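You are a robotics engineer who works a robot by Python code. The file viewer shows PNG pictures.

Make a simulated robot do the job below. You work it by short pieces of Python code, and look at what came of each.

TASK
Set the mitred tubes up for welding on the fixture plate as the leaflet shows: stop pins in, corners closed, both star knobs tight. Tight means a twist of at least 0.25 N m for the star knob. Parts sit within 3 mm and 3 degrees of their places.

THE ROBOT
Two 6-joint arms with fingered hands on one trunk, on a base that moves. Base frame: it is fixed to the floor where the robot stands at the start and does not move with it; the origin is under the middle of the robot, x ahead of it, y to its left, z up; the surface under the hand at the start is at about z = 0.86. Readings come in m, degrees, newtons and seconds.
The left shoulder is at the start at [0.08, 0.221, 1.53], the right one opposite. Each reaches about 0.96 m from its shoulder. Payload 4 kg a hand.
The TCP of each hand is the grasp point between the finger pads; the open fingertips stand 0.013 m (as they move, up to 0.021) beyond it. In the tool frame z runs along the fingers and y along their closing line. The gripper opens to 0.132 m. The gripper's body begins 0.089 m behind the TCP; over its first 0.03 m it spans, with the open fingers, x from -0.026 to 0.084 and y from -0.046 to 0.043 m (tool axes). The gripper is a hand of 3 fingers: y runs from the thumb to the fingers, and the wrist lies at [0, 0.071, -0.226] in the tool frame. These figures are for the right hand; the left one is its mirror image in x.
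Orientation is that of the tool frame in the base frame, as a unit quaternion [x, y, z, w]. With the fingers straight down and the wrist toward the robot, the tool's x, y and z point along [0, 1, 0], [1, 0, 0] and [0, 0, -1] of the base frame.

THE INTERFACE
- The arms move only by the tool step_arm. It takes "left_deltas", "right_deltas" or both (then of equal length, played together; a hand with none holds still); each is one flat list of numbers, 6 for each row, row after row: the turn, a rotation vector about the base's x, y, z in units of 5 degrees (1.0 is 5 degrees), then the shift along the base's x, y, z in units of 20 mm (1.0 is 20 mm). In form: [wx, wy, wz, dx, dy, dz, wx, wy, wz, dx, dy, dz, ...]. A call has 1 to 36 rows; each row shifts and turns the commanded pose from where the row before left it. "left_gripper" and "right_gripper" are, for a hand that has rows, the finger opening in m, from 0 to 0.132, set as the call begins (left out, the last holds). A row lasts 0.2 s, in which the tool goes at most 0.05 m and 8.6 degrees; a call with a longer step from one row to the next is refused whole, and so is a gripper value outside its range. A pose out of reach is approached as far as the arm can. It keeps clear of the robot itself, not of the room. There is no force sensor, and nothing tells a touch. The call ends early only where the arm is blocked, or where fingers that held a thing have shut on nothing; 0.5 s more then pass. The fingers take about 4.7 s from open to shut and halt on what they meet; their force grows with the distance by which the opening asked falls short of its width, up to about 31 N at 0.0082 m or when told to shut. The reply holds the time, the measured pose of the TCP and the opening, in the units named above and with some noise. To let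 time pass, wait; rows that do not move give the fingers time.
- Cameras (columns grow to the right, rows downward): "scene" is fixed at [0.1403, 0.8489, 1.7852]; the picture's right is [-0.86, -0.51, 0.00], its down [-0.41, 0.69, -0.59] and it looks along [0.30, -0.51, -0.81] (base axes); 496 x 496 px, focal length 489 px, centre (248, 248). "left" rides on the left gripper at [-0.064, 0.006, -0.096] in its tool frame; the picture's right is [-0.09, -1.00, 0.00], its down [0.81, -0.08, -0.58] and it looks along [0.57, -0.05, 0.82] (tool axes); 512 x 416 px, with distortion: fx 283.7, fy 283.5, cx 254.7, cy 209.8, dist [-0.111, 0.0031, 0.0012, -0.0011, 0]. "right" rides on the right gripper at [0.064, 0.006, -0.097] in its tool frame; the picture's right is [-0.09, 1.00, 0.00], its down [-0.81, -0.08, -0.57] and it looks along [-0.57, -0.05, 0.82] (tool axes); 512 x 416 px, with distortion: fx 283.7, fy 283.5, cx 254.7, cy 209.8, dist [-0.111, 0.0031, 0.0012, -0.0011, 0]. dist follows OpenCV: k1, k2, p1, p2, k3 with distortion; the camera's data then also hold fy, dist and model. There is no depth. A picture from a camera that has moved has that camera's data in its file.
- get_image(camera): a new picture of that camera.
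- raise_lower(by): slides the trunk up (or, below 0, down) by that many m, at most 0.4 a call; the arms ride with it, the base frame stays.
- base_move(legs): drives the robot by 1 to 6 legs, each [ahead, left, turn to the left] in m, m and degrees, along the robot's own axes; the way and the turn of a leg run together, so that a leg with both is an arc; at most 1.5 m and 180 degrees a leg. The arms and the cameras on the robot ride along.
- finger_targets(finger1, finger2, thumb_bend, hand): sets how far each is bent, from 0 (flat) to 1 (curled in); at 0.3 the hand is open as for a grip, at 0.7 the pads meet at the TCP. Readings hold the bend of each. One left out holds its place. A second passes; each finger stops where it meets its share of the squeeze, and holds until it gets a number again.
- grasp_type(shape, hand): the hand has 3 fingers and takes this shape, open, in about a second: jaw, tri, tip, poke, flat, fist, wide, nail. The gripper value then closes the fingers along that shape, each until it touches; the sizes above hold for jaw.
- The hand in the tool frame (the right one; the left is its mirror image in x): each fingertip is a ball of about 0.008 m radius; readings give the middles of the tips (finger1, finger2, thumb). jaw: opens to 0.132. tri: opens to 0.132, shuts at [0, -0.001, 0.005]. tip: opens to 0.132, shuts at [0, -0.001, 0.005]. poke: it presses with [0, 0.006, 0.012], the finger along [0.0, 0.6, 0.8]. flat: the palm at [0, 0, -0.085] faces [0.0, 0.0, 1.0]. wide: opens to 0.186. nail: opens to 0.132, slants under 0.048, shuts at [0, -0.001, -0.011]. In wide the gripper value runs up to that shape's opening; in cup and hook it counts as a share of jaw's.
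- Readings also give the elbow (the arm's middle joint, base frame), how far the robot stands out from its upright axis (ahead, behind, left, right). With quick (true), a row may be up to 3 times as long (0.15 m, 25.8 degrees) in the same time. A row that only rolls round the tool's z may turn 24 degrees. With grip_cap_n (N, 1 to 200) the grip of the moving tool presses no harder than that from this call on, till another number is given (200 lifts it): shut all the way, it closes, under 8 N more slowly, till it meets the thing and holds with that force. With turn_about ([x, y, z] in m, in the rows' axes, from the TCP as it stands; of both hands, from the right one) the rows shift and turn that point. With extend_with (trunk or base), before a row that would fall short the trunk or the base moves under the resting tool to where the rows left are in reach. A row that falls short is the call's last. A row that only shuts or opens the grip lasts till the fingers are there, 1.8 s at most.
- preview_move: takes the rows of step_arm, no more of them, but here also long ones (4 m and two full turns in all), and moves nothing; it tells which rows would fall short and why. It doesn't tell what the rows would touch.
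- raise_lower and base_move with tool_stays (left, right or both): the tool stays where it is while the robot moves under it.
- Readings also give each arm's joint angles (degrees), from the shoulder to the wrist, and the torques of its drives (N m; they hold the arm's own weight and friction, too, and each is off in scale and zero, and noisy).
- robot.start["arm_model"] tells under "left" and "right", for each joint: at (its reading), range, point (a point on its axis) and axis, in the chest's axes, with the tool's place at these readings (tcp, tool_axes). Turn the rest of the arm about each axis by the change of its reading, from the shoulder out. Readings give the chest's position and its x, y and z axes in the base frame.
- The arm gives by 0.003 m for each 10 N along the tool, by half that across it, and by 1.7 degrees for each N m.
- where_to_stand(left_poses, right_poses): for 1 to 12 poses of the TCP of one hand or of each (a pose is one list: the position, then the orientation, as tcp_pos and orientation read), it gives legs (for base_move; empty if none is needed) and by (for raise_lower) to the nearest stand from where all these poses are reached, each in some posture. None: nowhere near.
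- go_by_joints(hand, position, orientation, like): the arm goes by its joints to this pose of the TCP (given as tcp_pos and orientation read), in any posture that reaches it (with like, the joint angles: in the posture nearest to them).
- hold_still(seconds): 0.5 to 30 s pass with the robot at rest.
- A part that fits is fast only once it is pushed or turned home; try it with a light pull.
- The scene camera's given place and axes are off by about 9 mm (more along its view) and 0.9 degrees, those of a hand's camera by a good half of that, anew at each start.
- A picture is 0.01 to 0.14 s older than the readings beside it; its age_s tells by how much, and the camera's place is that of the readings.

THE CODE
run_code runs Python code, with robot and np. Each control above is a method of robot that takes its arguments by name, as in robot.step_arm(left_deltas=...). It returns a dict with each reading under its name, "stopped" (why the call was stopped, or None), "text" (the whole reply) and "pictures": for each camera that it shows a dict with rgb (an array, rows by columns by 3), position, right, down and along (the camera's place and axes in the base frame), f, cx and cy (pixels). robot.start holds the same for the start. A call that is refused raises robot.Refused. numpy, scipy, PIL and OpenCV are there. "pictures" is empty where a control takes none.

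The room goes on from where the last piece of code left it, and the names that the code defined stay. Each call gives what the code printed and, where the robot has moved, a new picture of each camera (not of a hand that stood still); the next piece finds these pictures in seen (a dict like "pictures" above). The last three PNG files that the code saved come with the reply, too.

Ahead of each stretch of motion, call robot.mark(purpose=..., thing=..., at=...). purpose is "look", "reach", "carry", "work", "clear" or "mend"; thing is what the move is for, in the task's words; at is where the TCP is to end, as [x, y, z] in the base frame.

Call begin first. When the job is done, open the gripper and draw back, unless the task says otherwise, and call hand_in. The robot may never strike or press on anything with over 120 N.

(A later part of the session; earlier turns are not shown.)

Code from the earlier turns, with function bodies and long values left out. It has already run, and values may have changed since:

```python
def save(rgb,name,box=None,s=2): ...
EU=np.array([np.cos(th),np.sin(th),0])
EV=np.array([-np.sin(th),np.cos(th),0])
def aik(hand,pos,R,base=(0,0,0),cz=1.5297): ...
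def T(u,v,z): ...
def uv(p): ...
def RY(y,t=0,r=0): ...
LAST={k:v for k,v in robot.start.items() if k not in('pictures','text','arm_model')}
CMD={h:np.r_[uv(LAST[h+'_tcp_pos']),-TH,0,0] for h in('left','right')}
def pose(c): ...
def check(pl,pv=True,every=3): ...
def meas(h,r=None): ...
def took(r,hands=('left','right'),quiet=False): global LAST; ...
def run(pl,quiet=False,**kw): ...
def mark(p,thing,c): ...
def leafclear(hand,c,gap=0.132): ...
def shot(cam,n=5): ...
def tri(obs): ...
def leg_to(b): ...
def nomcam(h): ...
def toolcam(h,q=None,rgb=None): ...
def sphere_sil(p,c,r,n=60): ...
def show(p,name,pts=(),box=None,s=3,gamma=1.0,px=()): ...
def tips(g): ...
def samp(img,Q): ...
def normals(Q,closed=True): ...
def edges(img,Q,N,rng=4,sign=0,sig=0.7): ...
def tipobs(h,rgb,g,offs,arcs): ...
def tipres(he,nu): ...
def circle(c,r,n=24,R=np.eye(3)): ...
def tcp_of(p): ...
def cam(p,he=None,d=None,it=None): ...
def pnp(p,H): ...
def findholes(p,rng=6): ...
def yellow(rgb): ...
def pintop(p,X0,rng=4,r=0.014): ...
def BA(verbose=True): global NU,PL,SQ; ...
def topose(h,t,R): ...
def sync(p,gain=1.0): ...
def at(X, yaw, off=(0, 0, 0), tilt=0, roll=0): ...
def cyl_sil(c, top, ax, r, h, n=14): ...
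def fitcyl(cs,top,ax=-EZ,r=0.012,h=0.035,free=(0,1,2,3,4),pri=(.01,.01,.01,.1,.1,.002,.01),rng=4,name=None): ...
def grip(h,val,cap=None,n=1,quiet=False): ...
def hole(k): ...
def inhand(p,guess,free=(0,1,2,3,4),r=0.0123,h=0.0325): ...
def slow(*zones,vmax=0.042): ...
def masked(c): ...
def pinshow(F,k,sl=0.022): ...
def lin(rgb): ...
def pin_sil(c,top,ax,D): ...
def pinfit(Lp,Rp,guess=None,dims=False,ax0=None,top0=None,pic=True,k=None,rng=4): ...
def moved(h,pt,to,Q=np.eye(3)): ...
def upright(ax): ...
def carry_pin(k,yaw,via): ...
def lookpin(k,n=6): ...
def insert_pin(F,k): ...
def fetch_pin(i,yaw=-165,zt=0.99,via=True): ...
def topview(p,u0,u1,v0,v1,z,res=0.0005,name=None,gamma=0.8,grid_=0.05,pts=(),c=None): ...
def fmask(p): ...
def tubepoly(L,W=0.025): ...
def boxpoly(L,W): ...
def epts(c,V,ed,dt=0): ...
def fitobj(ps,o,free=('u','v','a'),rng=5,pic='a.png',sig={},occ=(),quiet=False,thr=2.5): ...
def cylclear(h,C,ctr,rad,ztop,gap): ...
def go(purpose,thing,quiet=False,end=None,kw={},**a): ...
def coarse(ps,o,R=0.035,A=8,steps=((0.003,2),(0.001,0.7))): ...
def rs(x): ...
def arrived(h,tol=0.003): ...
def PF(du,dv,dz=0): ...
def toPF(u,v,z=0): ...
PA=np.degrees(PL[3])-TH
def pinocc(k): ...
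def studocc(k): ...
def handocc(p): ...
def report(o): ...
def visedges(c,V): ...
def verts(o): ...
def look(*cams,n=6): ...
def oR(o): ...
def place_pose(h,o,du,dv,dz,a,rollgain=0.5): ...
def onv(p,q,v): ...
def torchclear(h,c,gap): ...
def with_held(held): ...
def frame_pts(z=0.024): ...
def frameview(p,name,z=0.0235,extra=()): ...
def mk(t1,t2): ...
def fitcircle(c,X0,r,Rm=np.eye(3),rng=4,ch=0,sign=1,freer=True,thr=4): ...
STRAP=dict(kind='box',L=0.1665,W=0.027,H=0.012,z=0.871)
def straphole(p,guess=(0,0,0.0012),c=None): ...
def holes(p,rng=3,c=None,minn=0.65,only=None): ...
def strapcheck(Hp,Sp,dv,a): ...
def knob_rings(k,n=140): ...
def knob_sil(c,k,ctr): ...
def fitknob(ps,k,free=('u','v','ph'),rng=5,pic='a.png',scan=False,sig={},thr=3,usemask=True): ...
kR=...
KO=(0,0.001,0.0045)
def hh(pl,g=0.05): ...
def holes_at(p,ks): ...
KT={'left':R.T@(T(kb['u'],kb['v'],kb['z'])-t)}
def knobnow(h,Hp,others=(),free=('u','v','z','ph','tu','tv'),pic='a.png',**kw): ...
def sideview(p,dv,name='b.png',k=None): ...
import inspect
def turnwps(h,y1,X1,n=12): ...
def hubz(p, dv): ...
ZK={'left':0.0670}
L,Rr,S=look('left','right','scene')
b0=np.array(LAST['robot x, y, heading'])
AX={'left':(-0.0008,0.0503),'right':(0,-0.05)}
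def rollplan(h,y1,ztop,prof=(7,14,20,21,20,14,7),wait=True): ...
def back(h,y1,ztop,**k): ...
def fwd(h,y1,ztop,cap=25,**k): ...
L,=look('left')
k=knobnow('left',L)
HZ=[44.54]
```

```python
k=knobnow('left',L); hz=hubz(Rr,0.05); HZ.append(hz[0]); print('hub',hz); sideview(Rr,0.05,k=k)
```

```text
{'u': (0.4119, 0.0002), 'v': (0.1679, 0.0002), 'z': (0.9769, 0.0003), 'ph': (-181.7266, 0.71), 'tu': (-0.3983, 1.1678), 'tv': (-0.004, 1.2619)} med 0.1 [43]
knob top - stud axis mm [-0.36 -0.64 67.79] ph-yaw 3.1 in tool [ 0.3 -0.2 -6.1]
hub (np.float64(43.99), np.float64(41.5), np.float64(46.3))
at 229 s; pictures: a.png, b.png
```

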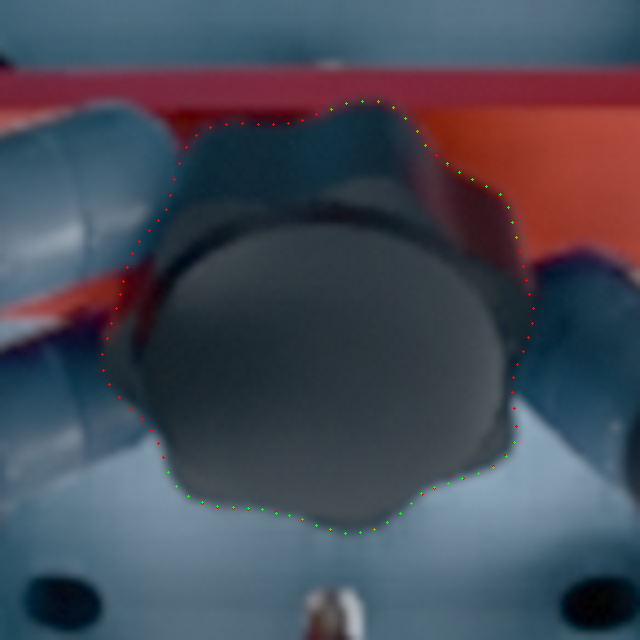

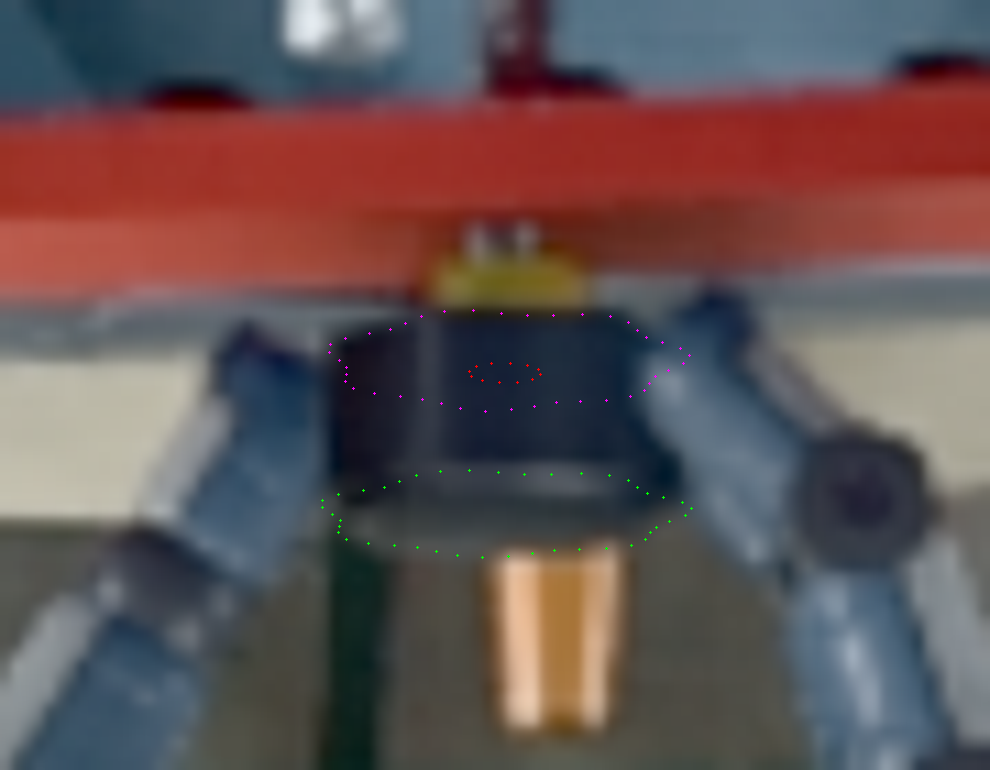

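```python
import io,contextlib
def qlook(h,o,dv):
    with contextlib.redirect_stdout(io.StringIO()):
        A,B=look(h,o); k=knobnow(h,A,free=('u','v','z','ph'))
    t,R=cam(A)['T']; lag=k['ph']-topose(h,t,R)[3]; hz=hubz(B,dv) if o!='scene' else (0,)
    print('    knob',np.round((toPF(k['u'],k['v'],k['z'])-[0,dv,0])*1000,1),'ph',round(k['ph'],1),'lag',round(lag,1),'in tool',np.round(R.T@(T(k['u'],k['v'],k['z'])-t)*1000,1),'hub',[float(x) for x in hz])
    return A,B,k,lag,hz[0]
AX['left']=(-0.0006,0.0506)
for i in range(4):
    y0=float(np.clip(k['ph']+102.86-1,-86,-77))
    back('left',y0,ZK['left'])
    ZK['left']-=0.0003
    r=fwd('left',-187,ZK['left'])
    L,Rr,k,lag,hz=qlook('left','right',0.05); HZ.append(hz)
    if r['stopped'] or abs(lag)>7: break
sideview(Rr,0.05,k=k); print(np.array(HZ))
```

```text
t231.7 left [  0.4136   0.1684   0.9711 -79.9198   0.1293   0.4547] err mm [ 1.9 -0.7  0.1] deg [-0.05  0.13  0.45] gap 0.0479 chest z 1.5632
t234.6 left [   0.412     0.1694    0.9708 -187.1868   -0.0355    0.2537] err mm [0.4 0.2 0.1] deg [-0.19 -0.04  0.25] gap 0.0337 chest z 1.5632
    [1.36, 14.01, -0.77, 9.75, -0.67, 0.29, -0.45] [[-0.0119, 0.0236, 0.0054], [0.0122, 0.0232, 0.0053], [-0.0005, -0.0253, 0.0023]]
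    knob [-0.2  1.2 67.3] ph -186.7 lag 0.5 in tool [-1.   0.2 -6.2] hub [43.62, 41.3, 46.0]
t237.6 left [  0.4117   0.1697   0.9713 -84.9687   0.3602   0.2024] err mm [-0.   0.5  0.6] deg [-0.15  0.36  0.2 ] gap 0.0492 chest z 1.5632
t240.5 left [   0.4121    0.1676    0.97   -187.0276   -0.1302    0.1886] err mm [ 0.4 -1.5 -0.4] deg [-0.03 -0.13  0.19] gap 0.0344 chest z 1.5631
    [1.83, 13.93, -1.35, 9.86, -0.72, 0.2, -0.43] [[-0.0119, 0.0248, 0.0051], [0.0119, 0.0236, 0.0049], [0.0004, -0.0253, 0.0038]]
    knob [-0.   0.2 66.2] ph -184.7 lag 2.3 in tool [-0.9 -0.2 -5.4] hub [43.31, 41.0, 45.5]
t243.5 left [  0.4118   0.1703   0.9719 -82.7881   0.3564   0.2093] err mm [0.2 1.1 1.5] deg [0.06 0.36 0.21] gap 0.0481 chest z 1.5632
t246.4 left [   0.4129    0.1677    0.9691 -187.1867    0.0294    0.1593] err mm [ 1.2 -1.4 -1. ] deg [-0.19  0.03  0.16] gap 0.0331 chest z 1.5632
    [1.43, 13.27, -1.11, 10.28, -0.56, 0.29, -0.35] [[-0.0111, 0.0244, 0.005], [0.0123, 0.0235, 0.0054], [-0.0002, -0.0239, 0.0036]]
    knob [ 0.1  0.5 65.9] ph -186.3 lag 0.9 in tool [-0.8  0.5 -5.8] hub [42.9, 40.5, 45.3]
t249.3 left [  0.4121   0.1706   0.9707 -84.5118   0.3513   0.0896] err mm [0.4 1.4 0.6] deg [-0.05  0.35  0.09] gap 0.0489 chest z 1.5632
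t252.4 left [   0.4132    0.1687    0.9698 -187.1867    0.0944    0.0649] err mm [ 1.6 -0.4 -0. ] deg [-0.19  0.09  0.06] gap 0.0345 chest z 1.5631
    [0.73, 15.43, -0.93, 10.75, -0.58, 0.25, -0.42] [[-0.0121, 0.0252, 0.0049], [0.0125, 0.0226, 0.0048], [0.0003, -0.0241, 0.0034]]
    knob [ 0.4  0.3 65.3] ph -185.1 lag 2.2 in tool [-0.1  0.2 -5. ] hub [42.21, 39.5, 44.8]
[44.54 43.99 43.62 43.31 42.9  42.21]
at 252 s; pictures: scene, a.png, b.png
```

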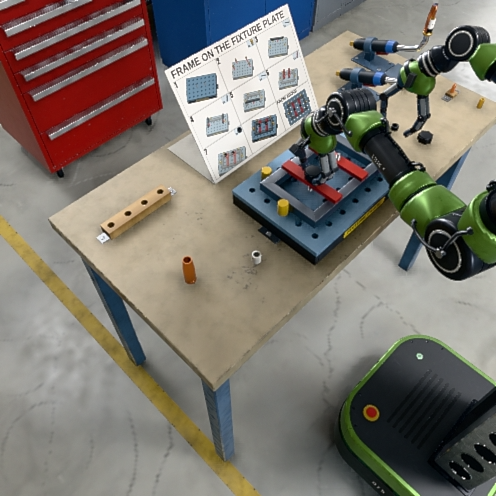

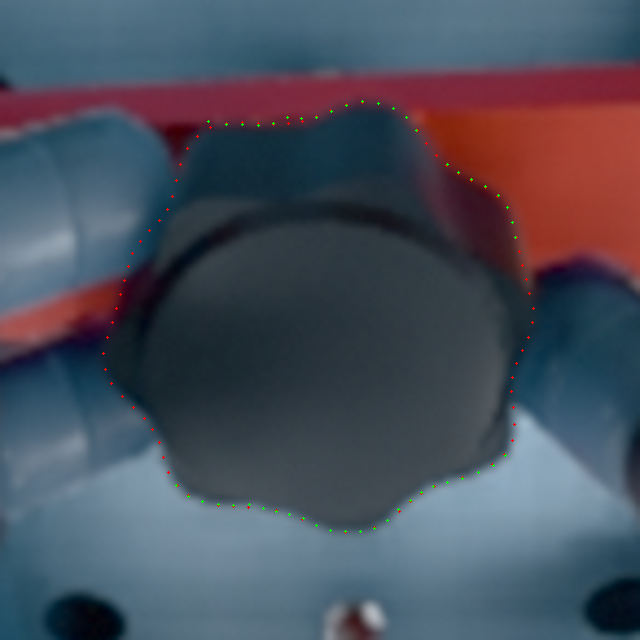

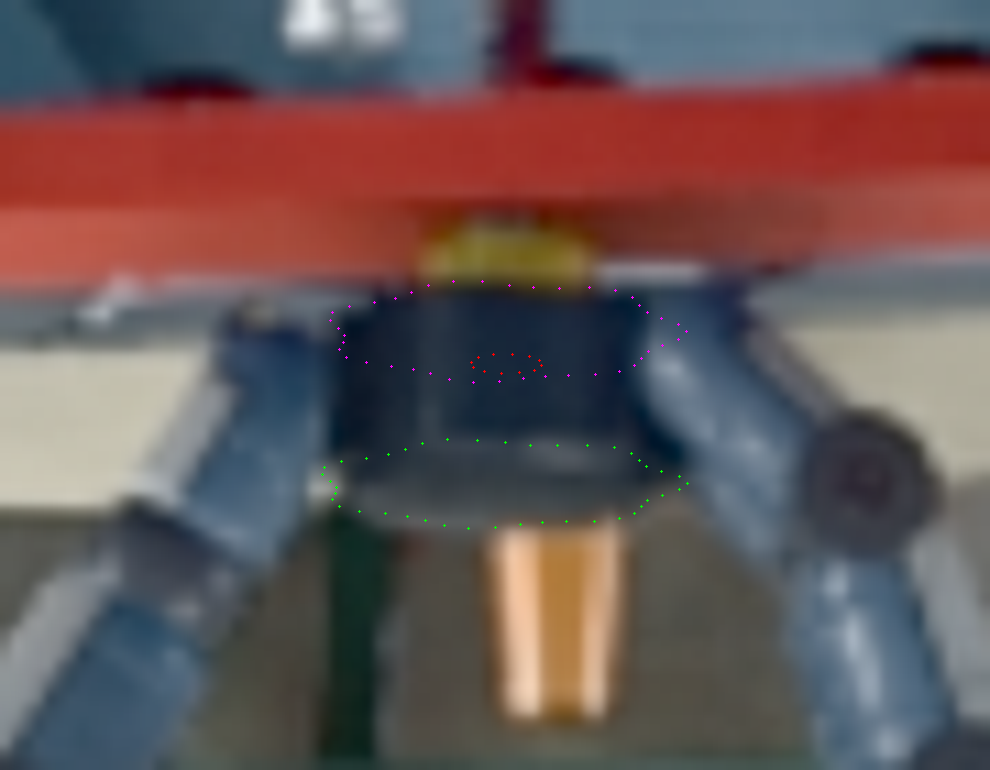

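```python
def strapnow(shots,dv,pic='c.png'):
    p=PF(0,dv,0.037)
    with contextlib.redirect_stdout(io.StringIO()):
        o=fitobj(shots,dict(STRAP,u=p[0],v=p[1],z=p[2],a=90+PA),('u','v','a'),pic=pic)
    print('    strap',np.round((toPF(o['u'],o['v'],o['z'])-[0,dv,0])*1000,1),'a',round(o['a']-PA-90,2)); return o['a']-PA-90
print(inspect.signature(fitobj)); a0=strapnow([L],0.05)
for i in range(3):
    y0=float(np.clip(k['ph']+102.86-1,-86,-77))
    back('left',y0,ZK['left'])
    ZK['left']-=0.0004
    r=fwd('left',-187,ZK['left'])
    L,Rr,k,lag,hz=qlook('left','right',0.05); HZ.append(hz); a=strapnow([L],0.05)
    if r['stopped'] or abs(lag)>4.5 or abs(a-a0)>0.8 or HZ[-2]-HZ[-1]<0.1: break
sideview(Rr,0.05,k=k); print(np.array(HZ))
```

```text
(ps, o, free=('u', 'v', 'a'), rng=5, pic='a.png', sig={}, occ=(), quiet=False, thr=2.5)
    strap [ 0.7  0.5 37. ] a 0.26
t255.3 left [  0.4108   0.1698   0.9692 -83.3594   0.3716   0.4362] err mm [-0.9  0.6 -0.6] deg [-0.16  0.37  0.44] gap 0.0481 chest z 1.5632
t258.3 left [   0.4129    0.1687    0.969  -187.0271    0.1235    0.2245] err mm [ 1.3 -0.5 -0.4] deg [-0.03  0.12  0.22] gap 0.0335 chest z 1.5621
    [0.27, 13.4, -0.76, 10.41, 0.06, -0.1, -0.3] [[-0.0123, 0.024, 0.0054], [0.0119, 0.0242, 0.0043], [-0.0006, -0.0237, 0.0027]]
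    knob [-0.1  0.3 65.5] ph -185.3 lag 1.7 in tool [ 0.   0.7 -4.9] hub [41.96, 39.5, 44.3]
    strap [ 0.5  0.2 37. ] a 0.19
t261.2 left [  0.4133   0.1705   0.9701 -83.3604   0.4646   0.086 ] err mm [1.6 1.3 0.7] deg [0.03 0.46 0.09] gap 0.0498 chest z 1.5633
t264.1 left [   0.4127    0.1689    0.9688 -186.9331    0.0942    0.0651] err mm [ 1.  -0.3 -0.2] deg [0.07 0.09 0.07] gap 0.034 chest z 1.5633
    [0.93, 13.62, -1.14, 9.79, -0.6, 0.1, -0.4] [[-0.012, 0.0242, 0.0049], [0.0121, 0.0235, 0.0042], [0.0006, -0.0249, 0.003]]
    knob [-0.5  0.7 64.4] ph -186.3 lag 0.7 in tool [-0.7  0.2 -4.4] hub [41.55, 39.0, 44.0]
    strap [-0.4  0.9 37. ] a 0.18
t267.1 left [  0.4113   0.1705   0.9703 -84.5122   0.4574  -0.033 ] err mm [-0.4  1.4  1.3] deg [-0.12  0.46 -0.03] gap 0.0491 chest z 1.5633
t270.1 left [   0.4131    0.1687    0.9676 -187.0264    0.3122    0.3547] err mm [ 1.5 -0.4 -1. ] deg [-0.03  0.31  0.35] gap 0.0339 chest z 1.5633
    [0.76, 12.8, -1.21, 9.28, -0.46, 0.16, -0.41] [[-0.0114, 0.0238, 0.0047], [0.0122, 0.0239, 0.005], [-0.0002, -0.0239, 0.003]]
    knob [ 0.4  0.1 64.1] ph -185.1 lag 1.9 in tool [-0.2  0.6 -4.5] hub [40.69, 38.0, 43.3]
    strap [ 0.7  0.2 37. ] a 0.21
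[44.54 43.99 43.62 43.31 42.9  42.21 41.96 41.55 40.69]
at 270 s; pictures: scene, a.png, c.png, b.png
```

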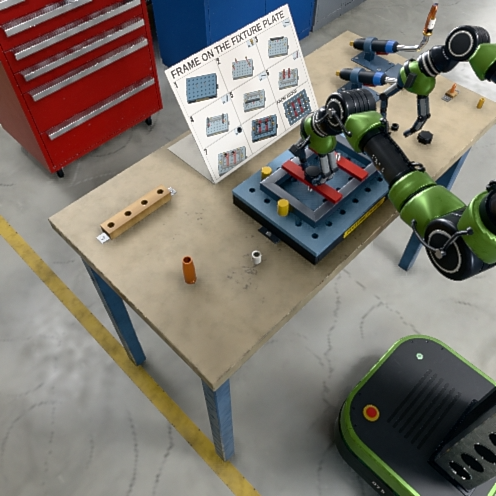

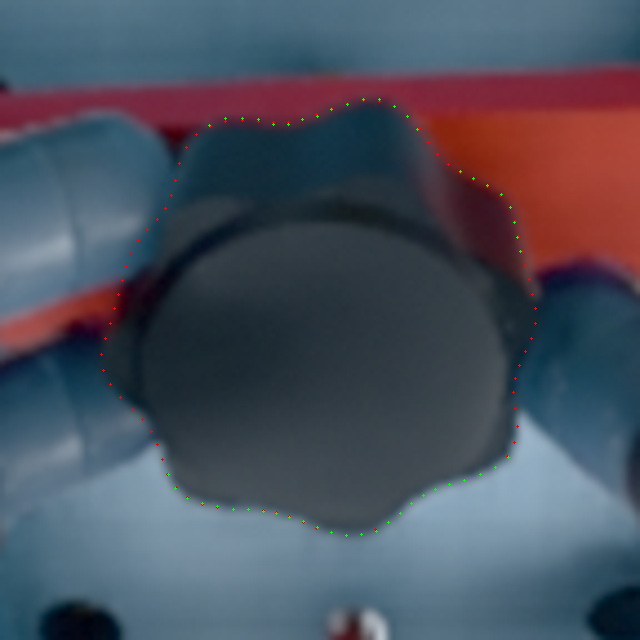

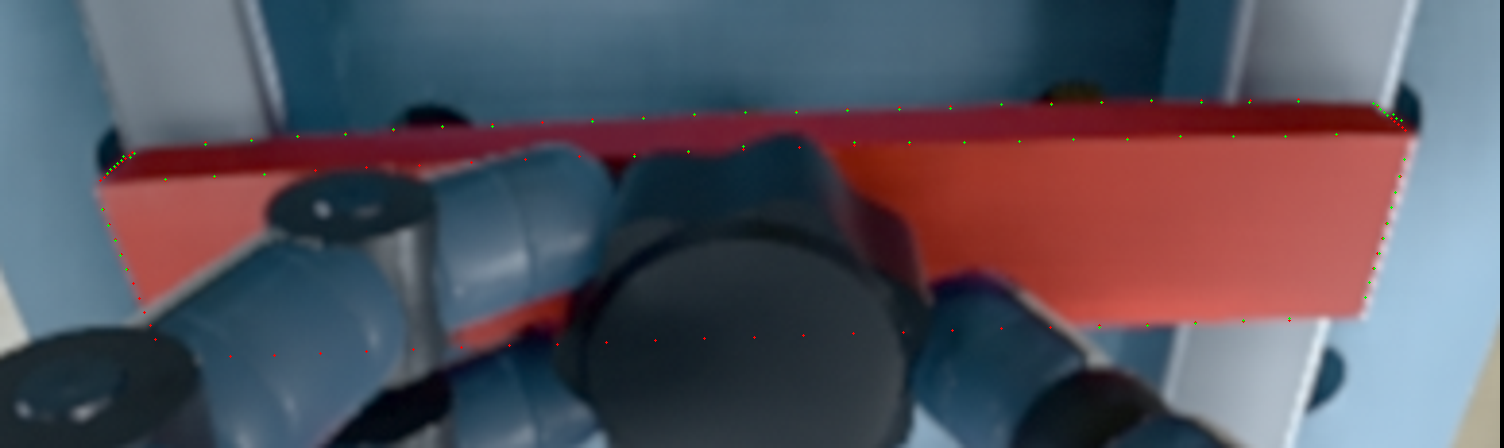

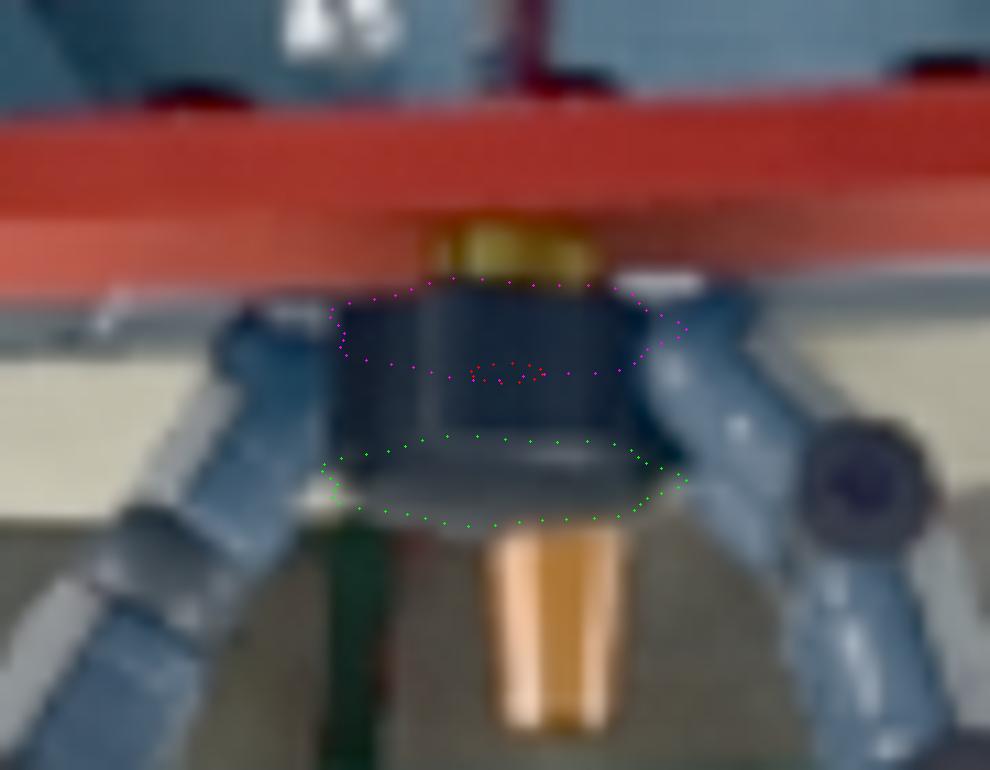

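```python
def slowstrokes(h,o,dv,yend,ylim,n,k,a0):
    global L,Rr
    for i in range(n):
        y0=float(np.clip(k['ph']+102.86-1,*ylim))
        back(h,y0,ZK[h]); ZK[h]-=0.0004
        for j,y in enumerate(((y0+yend)/2,yend)):
            if j==0: r=fwd(h,y,ZK[h],prof=(7,12,13,12,7))
            else:
                r=run(rollplan(h,y,ZK[h],prof=(7,12,13,12,7),wait=False)); print('   ',r[h+'_joint torques'],r[h+'_fingertips'])
            A,B,k,lag,hz=qlook(h,o,dv); a=strapnow([A],dv)
            if r['stopped'] or abs(lag)>4.5 or abs(a-a0)>1.0 or meas(h)[3]-CMD[h][3]>0.7: return A,B,k,True
    return A,B,k,False
L,Rr,k,stop=slowstrokes('left','right',0.05,-187,(-86,-77),2,k,a0); print(stop); sideview(Rr,0.05,k=k)
```

```text
t273.0 left [  0.4116   0.1696   0.9688 -83.246    0.1354   0.3362] err mm [-0.1  0.4  0.2] deg [-0.04  0.14  0.34] gap 0.0494 chest z 1.5633
t275.8 left [   0.4116    0.1691    0.9683 -135.2289    0.0434   -0.1562] err mm [-0.1 -0.1  0.1] deg [-0.13  0.04 -0.16] gap 0.0343 chest z 1.5633
    [1.02, 17.68, -1.22, 9.64, -0.88, 0.28, -0.26] [[-0.0122, 0.0225, 0.0046], [0.0127, 0.0226, 0.0052], [-0.0002, -0.0255, 0.0029]]
    knob [-0.4  0.4 64.3] ph -134.5 lag 0.7 in tool [-0.1  0.3 -5. ] hub [39.36, 36.0, 41.8]
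    strap [-0.2  0.3 37. ] a 0.29
t277.2 left [   0.4115    0.1688    0.9682 -186.8682   -0.1305    0.1885] err mm [-0.2 -0.3 -0. ] deg [ 0.13 -0.13  0.19] gap 0.0343 chest z 1.5632
    [1.27, 15.93, -0.74, 11.16, -0.62, 0.75, -0.25] [[-0.0122, 0.0225, 0.0046], [0.0127, 0.0226, 0.0052], [-0.0002, -0.0255, 0.0029]]
    knob [-0.6  0.7 64.5] ph -185.3 lag 1.5 in tool [-0.  -0.4 -4.6] hub [40.22, 37.5, 42.8]
    strap [ 0.2  0.5 37. ] a 0.22
t280.1 left [  0.413    0.1693   0.9687 -83.3601   0.2501   0.3289] err mm [1.3 0.1 0.5] deg [0.13 0.25 0.33] gap 0.049 chest z 1.5633
t282.6 left [   0.412     0.1695    0.9664 -135.1726   -0.1995    0.1127] err mm [ 0.3  0.3 -1.4] deg [ 0.07 -0.2   0.11] gap 0.0333 chest z 1.5633
    [-0.24, 14.86, -1.33, 8.42, -0.44, -0.38, -0.45] [[-0.0124, 0.0251, 0.0052], [0.0121, 0.0231, 0.0052], [0.0001, -0.0246, 0.0029]]
    knob [-0.5  0.5 63.8] ph -133.7 lag 1.5 in tool [-0.4  0.8 -6.4] hub [37.75, 34.0, 40.5]
    strap [-0.2  0.4 37. ] a 0.27
t284.1 left [   0.4132    0.168     0.9672 -187.1866    0.0589    0.3186] err mm [ 1.5 -1.2 -0.6] deg [-0.19  0.06  0.32] gap 0.0333 chest z 1.5633
    [1.7, 13.7, -0.39, 9.87, -1.36, -0.07, -0.51] [[-0.0124, 0.0242, 0.005], [0.0121, 0.0231, 0.0052], [0.0003, -0.0258, 0.0032]]
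    knob [ 0.1  0.2 63.6] ph -185.4 lag 1.8 in tool [-1.   0.4 -5.3] hub [39.86, 37.3, 42.5]
    strap [ 0.4  0.2 37. ] a 0.14
False
at 284 s; pictures: scene, a.png, c.png, b.png
```

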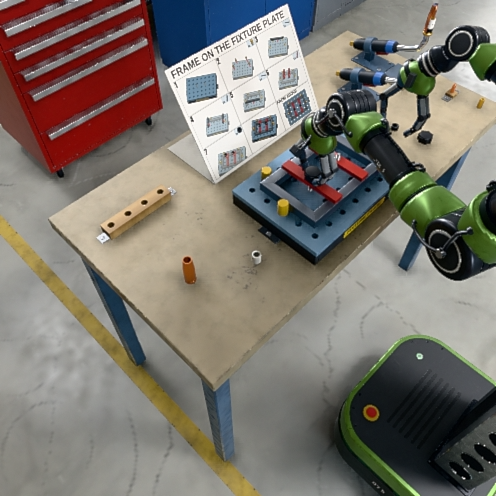

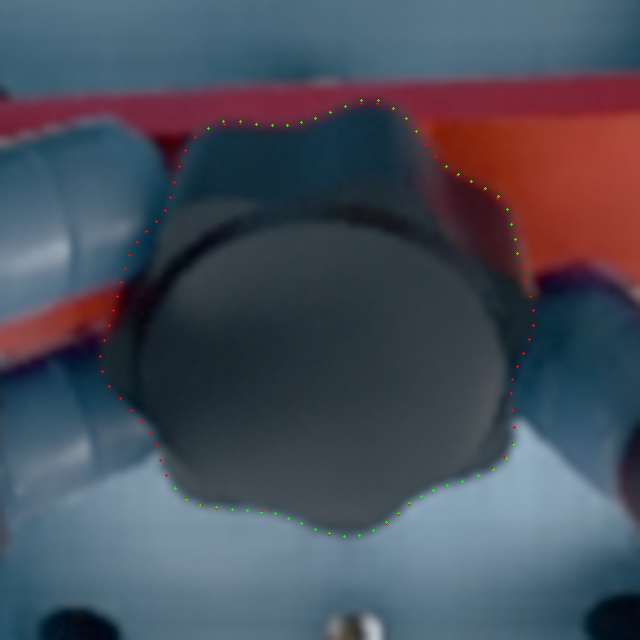

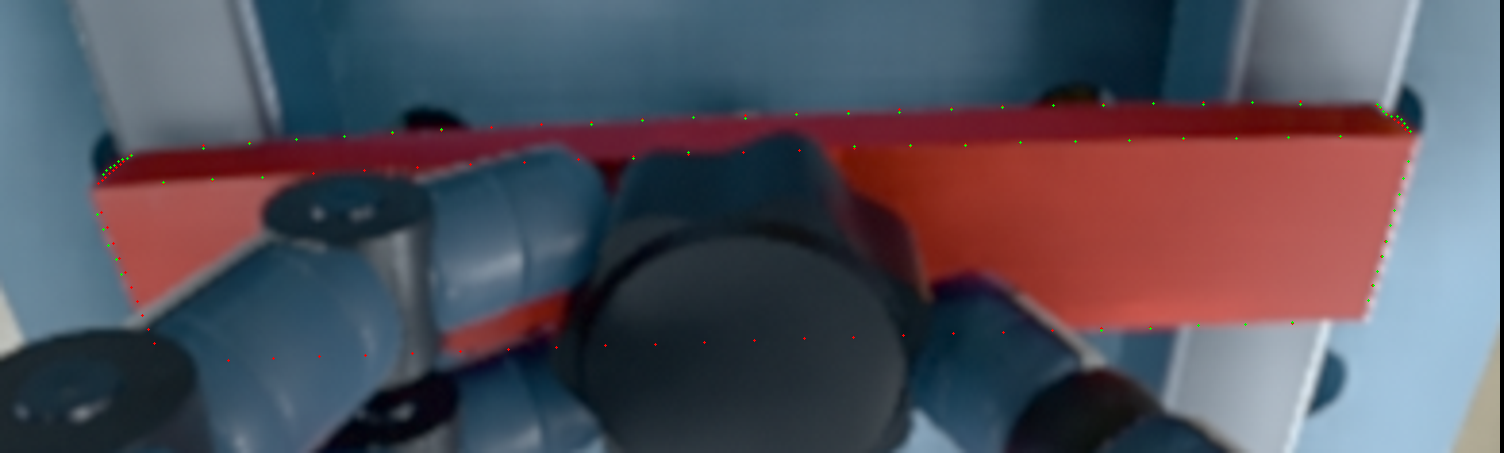

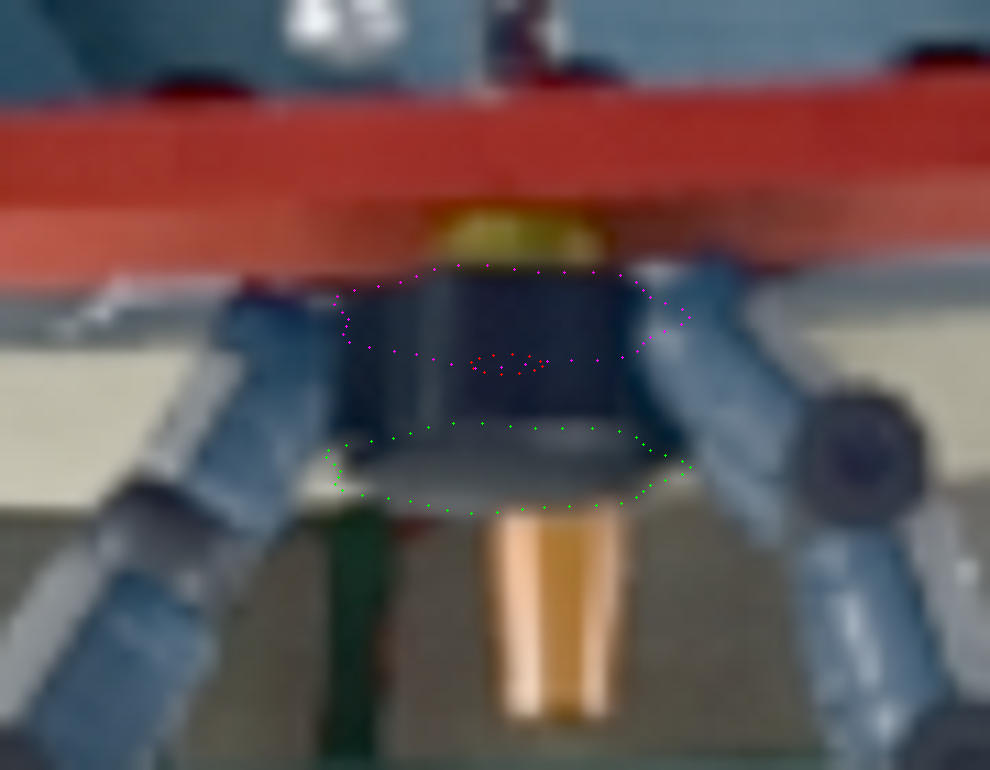

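```python
def slowstrokes(h,o,dv,yend,ylim,n,k,a0):
    for i in range(n):
        y0=float(np.clip(k['ph']+102.86-1,*ylim))
        back(h,y0,ZK[h]); ZK[h]-=0.0003
        for j,y in enumerate(np.linspace(y0,yend,4)[1:]):
            if j==0: r=fwd(h,y,ZK[h],prof=(7,10,10,7))
            else:
                r=run(rollplan(h,y,ZK[h],prof=(7,10,10,7),wait=False)); print('   ',r[h+'_joint torques'],r[h+'_fingertips'])
            A,B,k,lag,hz=qlook(h,o,dv); a=strapnow([A],dv)
            if r['stopped'] or abs(lag)>4.5 or abs(a-a0)>1.0 or meas(h)[3]-CMD[h][3]>0.7: return A,B,k,True
    return A,B,k,False
L,Rr,k,stop=slowstrokes('left','right',0.05,-187,(-86,-77),2,k,a0); print(stop); sideview(Rr,0.05,k=k)
```

```text
t287.0 left [  0.4126   0.1701   0.9688 -83.4738   0.4791   0.3142] err mm [0.9 1.  1. ] deg [0.09 0.48 0.31] gap 0.0495 chest z 1.5633
t289.3 left [   0.4134    0.1703    0.9679 -118.0874    0.255     0.0252] err mm [1.7 1.2 0.4] deg [-0.05  0.26  0.03] gap 0.0335 chest z 1.5633
    [-1.35, 16.77, -0.56, 8.7, -0.5, -0.18, -0.41] [[-0.0123, 0.0239, 0.0053], [0.0114, 0.0238, 0.0056], [-0.0003, -0.0244, 0.0034]]
    knob [-0.9  0.3 63.9] ph -116.9 lag 1.2 in tool [-0.9  2.1 -5.3] hub [37.1, 34.0, 40.0]
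    strap [ 0.7  0.4 37. ] a 0.2
t290.5 left [   0.4135    0.1686    0.968  -152.6042   -0.0385    0.3219] err mm [ 1.8 -0.6  0.5] deg [-0.08 -0.04  0.32] gap 0.0335 chest z 1.5632
    [0.12, 13.54, -1.13, 8.97, -0.43, -0.18, -0.4] [[-0.0123, 0.0239, 0.0053], [0.0114, 0.0238, 0.0056], [-0.0003, -0.0244, 0.0034]]
    knob [-0.3  0.6 63.2] ph -151.5 lag 1.1 in tool [-0.5  1.  -4.4] hub [39.34, 36.8, 41.8]
    strap [-0.2  0.5 37. ] a 0.2
t291.8 left [   0.4125    0.168     0.9672 -187.0272    0.1886    0.1302] err mm [ 0.8 -1.2 -0.3] deg [-0.03  0.19  0.13] gap 0.0331 chest z 1.5633
    [1.17, 13.53, -1.09, 9.3, -0.52, 0.17, -0.33] [[-0.0123, 0.0239, 0.0053], [0.0114, 0.0238, 0.0056], [-0.0003, -0.0244, 0.0034]]
    knob [-0.2 -0.1 62.8] ph -185.7 lag 1.4 in tool [-0.8  0.4 -4.5] hub [39.52, 36.8, 42.0]
    strap [-0.1  0.  37. ] a 0.34
t294.8 left [  0.4125   0.1687   0.9679 -83.9322   0.3506   0.0913] err mm [ 0.8 -0.5  0.4] deg [-0.09  0.35  0.09] gap 0.0496 chest z 1.5633
t297.1 left [   0.4116    0.1702    0.9674 -118.1945    0.3619   -0.016 ] err mm [-0.   1.   0.2] deg [ 0.03  0.36 -0.02] gap 0.0341 chest z 1.5634
    [-1.78, 16.79, -1.02, 7.88, -0.34, -0.1, -0.32] [[-0.0118, 0.0243, 0.0052], [0.0124, 0.0241, 0.0051], [-0.0001, -0.0253, 0.0031]]
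    knob [-0.7  0.3 63.3] ph -117.1 lag 1.0 in tool [ 0.   1.6 -4.5] hub [36.03, 32.8, 38.8]
    strap [ 0.5  0.4 37. ] a 0.24
t298.4 left [   0.4132    0.1705    0.9668 -152.6945    0.3408   -0.1226] err mm [ 1.5  1.3 -0.4] deg [-0.08  0.34 -0.12] gap 0.0341 chest z 1.5633
    [-0.75, 14.52, -1.3, 9.25, -0.37, -0.13, -0.46] [[-0.0118, 0.0243, 0.0052], [0.0124, 0.0241, 0.0051], [-0.0001, -0.0253, 0.0031]]
    knob [-0.3  0.4 62.7] ph -151.7 lag 1.0 in tool [ 0.8  1.1 -4.4] hub [39.07, 36.5, 41.5]
    strap [-0.2  0.3 37. ] a 0.26
t299.6 left [   0.4141    0.1683    0.9671 -187.1868    0.0355   -0.2537] err mm [ 2.4 -0.8 -0.1] deg [-0.19  0.04 -0.25] gap 0.0343 chest z 1.5625
    [0.83, 13.68, -1.45, 10.15, -0.47, 0.09, -0.39] [[-0.0118, 0.0243, 0.0052], [0.0124, 0.0241, 0.0051], [-0.0001, -0.0253, 0.0031]]
    knob [ 0.3  0.2 63. ] ph -186.0 lag 1.2 in tool [-0.   0.5 -4.5] hub [38.96, 36.3, 41.3]
    strap [ 1.1  0.1 37. ] a 0.27
False
at 300 s; pictures: scene, a.png, c.png, b.png
```

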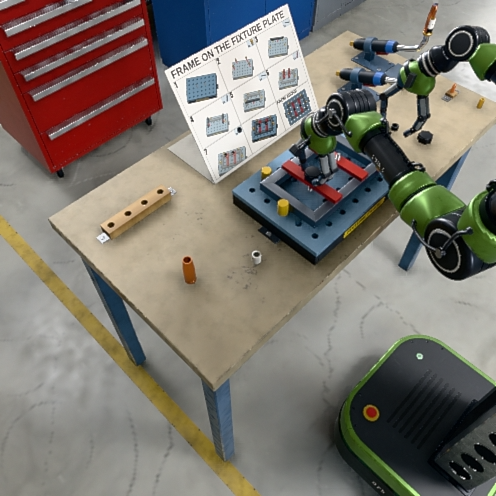

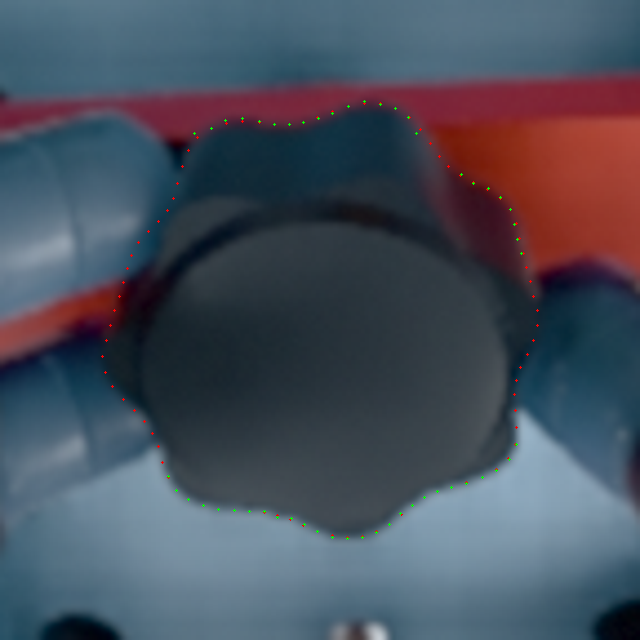

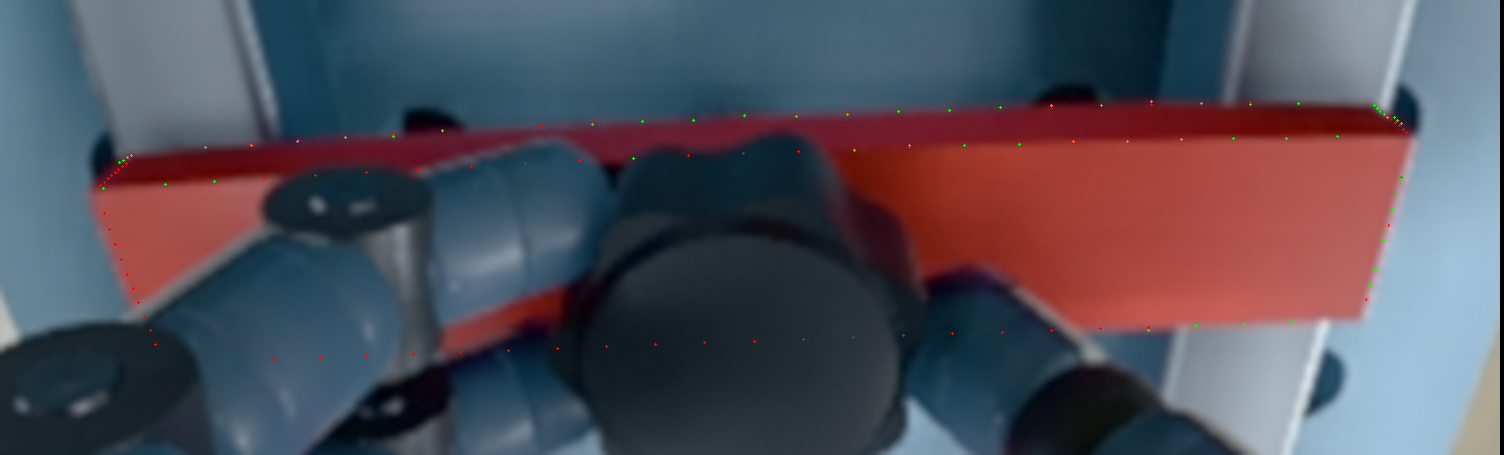

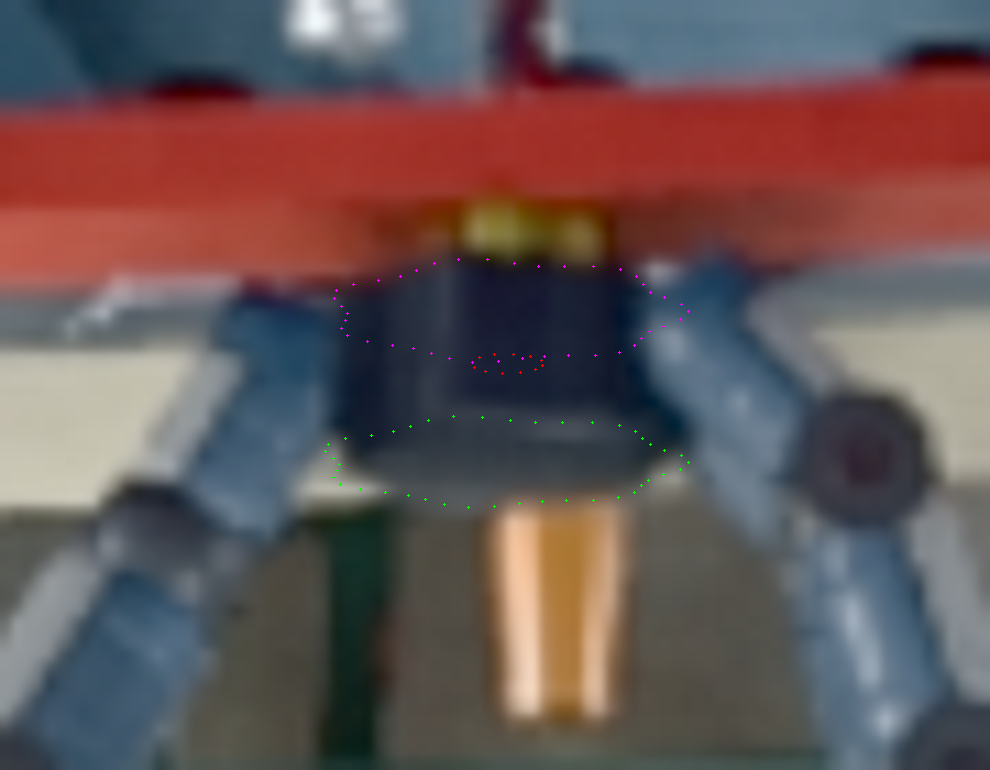

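```python
ZK['left']-=0.0003
L,Rr,k,stop=slowstrokes('left','right',0.05,-187,(-86,-77),1,k,a0); print(stop); sideview(Rr,0.05,k=k)
```

```text
t302.5 left [  0.4113   0.1703   0.9677 -84.1604   0.2522   0.327 ] err mm [-0.4  1.2  0.8] deg [-0.04  0.25  0.33] gap 0.0491 chest z 1.5626
t304.8 left [   0.4126    0.1699    0.9667 -118.3425    0.107    -0.0412] err mm [0.9 0.8 0.1] deg [ 0.07  0.11 -0.04] gap 0.0343 chest z 1.562
    [-1.51, 17.22, -1.39, 8.9, -0.36, -0.16, -0.41] [[-0.0126, 0.024, 0.005], [0.0117, 0.0226, 0.0047], [-0.0002, -0.0249, 0.0033]]
    knob [-0.7  0.3 62.9] ph -116.3 lag 1.9 in tool [-0.   1.1 -4.9] hub [37.48, 35.2, 39.3]
    strap [-0.2  0.5 37. ] a 0.19
t306.2 left [   0.4128    0.1692    0.9653 -152.4431    0.0707    0.0902] err mm [ 1.1 -0.  -1.3] deg [0.26 0.07 0.09] gap 0.0343 chest z 1.5622
    [1.02, 16.08, -0.34, 8.99, -1.12, 0.05, -0.66] [[-0.0126, 0.024, 0.005], [0.0117, 0.0226, 0.0047], [-0.0002, -0.0249, 0.0033]]
    knob [-0.4  0.5 62.3] ph -149.5 lag 3.0 in tool [-0.2  0.9 -5.6] hub [38.67, 36.3, 41.0]
    strap [-0.1  0.5 37. ] a 0.2
t307.4 left [   0.4127    0.1686    0.9653 -185.882     0.0661   -0.0937] err mm [ 1.  -0.6 -1.3] deg [ 1.12  0.07 -0.09] gap 0.0342 chest z 1.5622
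    [1.1, 14.74, -0.89, 10.43, -0.8, 0.2, -1.04] [[-0.0126, 0.024, 0.005], [0.0117, 0.0226, 0.0047], [-0.0002, -0.0249, 0.0033]]
    knob [-0.5  0.  61.7] ph -176.2 lag 9.6 in tool [-0.2  0.  -4.5] hub [38.92, 36.5, 41.3]
    strap [-0.5  0.5 37. ] a 0.12
True
at 307 s; pictures: scene, a.png, c.png, b.png
```

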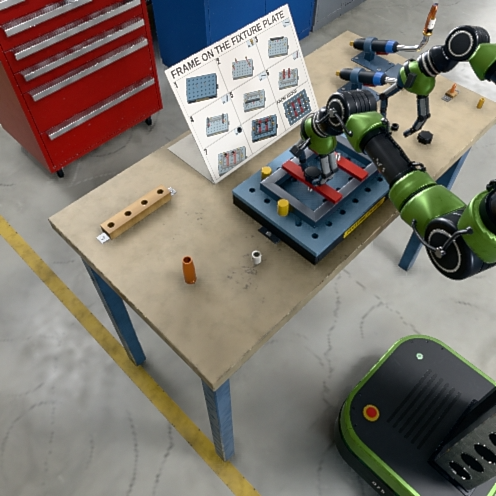

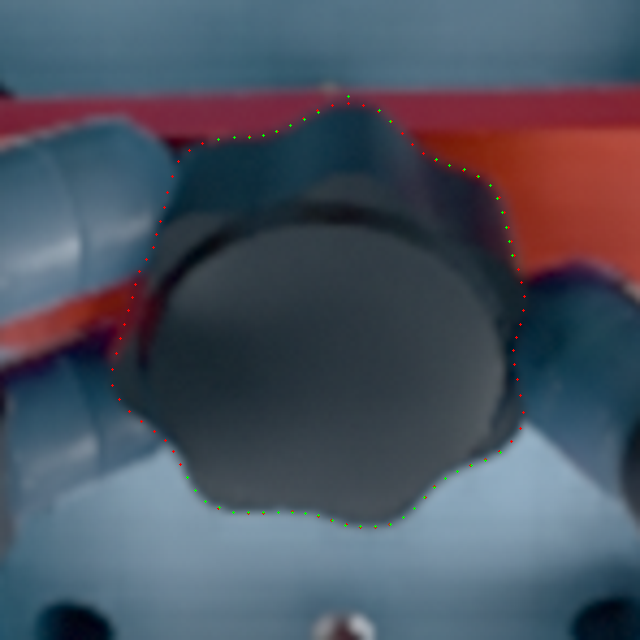

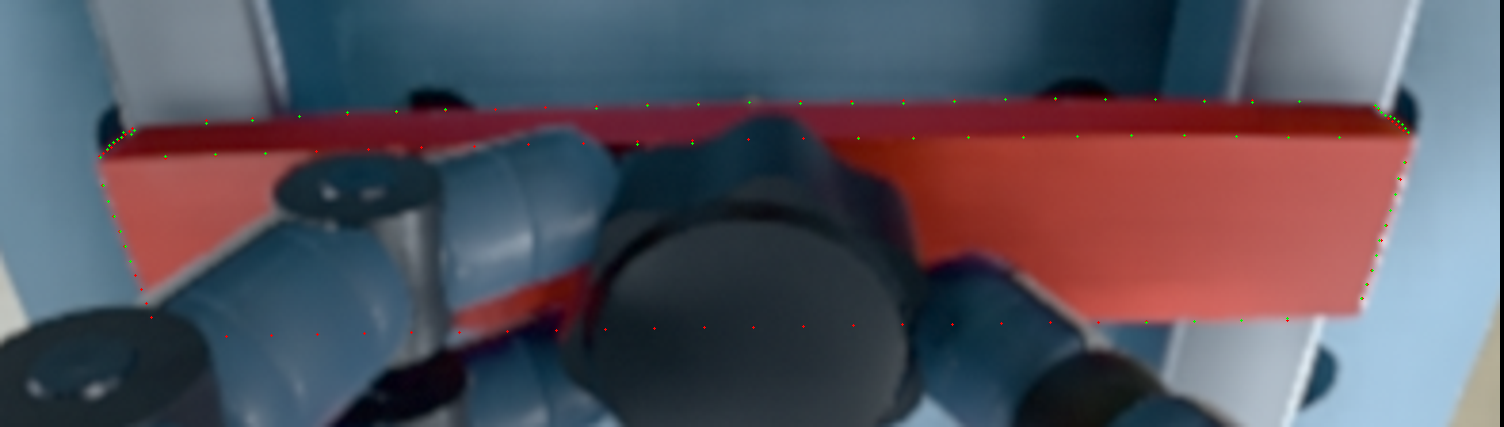

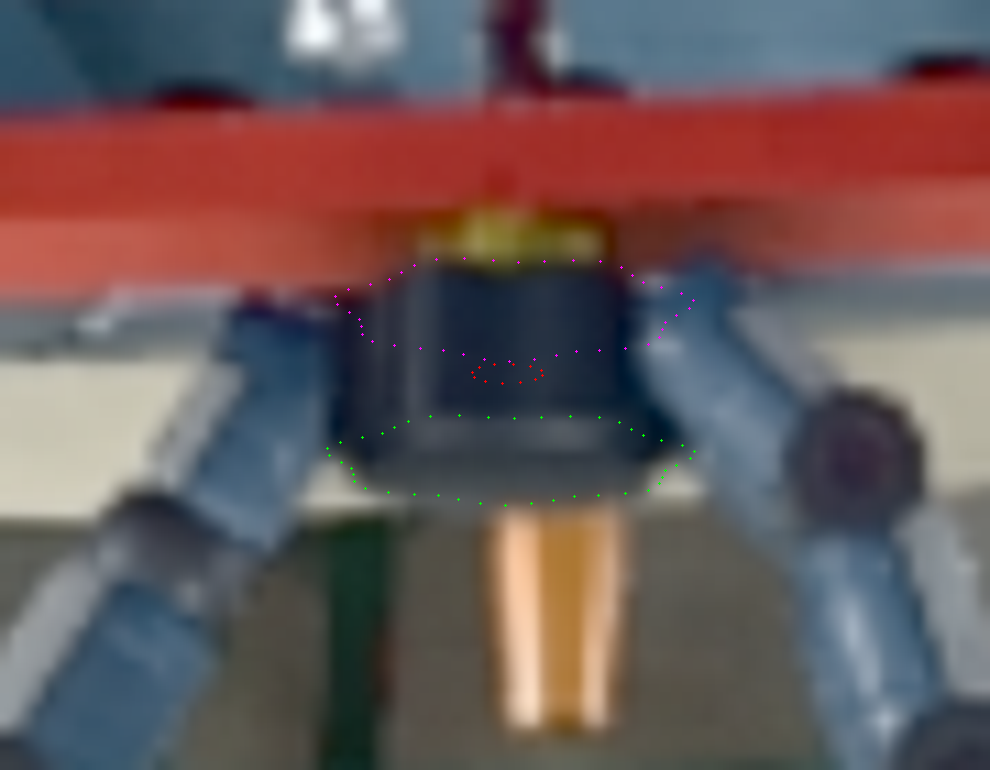

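```python
S,=look('scene'); save(S['rgb'],'c.png')
print(kR, KO)
kR2=fitknob([S,L],dict(kR),('u','v'),pic='a.png')
for y in(-181.4,-129.9,-78.5):
    for dz in(0,0.045,0.12):
        c=at([kR['u'],kR['v'],0.877+dz],y,KO,tilt=-3); q=aik('right',*pose(c),LAST['robot x, y, heading'],LAST['chest position'][2])
        print(y,dz,None if q is None else np.round(q),round(torchclear('right',c,0.06),3),cylclear('right',[c],np.array([0.42,-0.215]),0.012,0.885,0.06))
for rl in(0,12,-12):
    c=np.array([0.40,0.30,1.0,-182,0,rl]); print(rl,np.round(aik('left',*pose(c),LAST['robot x, y, heading'],LAST['chest position'][2])),uv(RY(*c[3:])@[0.57,-0.05,0.82]),
      [round(hh({'left':[c],'right':[at(PF(0,-0.05,0.065),y,KT['right'])]}),3) for y in(-146,-100,-43)])
```

```text
scene 7 holes; pnp corr mrad/mm [ 0.4  0.3  0.3  0.3 -1.  -0.3] rms 0.05
{'r': np.float64(0.019410340697352327), 'amp': np.float64(0.0012704287657475158), 'h': np.float64(0.016497844208996876), 'z': np.float64(0.8840790520792261), 'u': np.float64(0.3343041347033254), 'v': np.float64(-0.23422871022948075), 'ph': np.float64(24.350780491114648), 'amp2': np.float64(4.277294382153227e-05)} (0, 0.001, 0.0045)
{'u': (0.3335, 0.0001), 'v': (-0.2336, 0.0002)} med 0.29 [90, 81]
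-181.4 0 [ 19.  -2.   0.  85.  14. -49. 156.] 0.044 0.016
-181.4 0.045 [ 19.  -3.   0.  94.  13. -56. 158.] 0.043 0.044
-181.4 0.12 [ 19.  -3.   0. 106.  12. -68. 161.] 0.029 0.108
-129.9 0 [ 25.   4.   0.  79.  37. -75.  98.] 0.025 0.033
-129.9 0.045 [ 25.   3.   0.  88.  36. -81. 103.] 0.013 0.052
-129.9 0.12 [ 25.   3.   0. 100.  36. -92. 110.] 0.042 0.112
-78.5 0 [  23.   12.    0.   68.   30. -102.   56.] 0.031 0.065
-78.5 0.045 [  23.   11.    0.   78.   32. -109.   60.] 0.027 0.075
-78.5 0.12 [  23.   10.    0.   91.   35. -120.   68.] 0.052 0.127
0 [  -4.    2.    0.  100.   -1.  -62. -178.] [ 0.0301 -0.5714 -0.82  ] [np.float64(0.135), np.float64(0.138), np.float64(0.132)]
12 [  3.   2.   0.  99.  14. -62. 177.] [ 0.0246 -0.7293 -0.6836] [np.float64(0.162), np.float64(0.152), np.float64(0.155)]
-12 [ -11.    3.    0.   99.  -17.  -63. -173.] [ 0.0365 -0.3886 -0.9206] [np.float64(0.089), np.float64(0.112), np.float64(0.108)]
at 307 s; pictures: c.png, a.png
```

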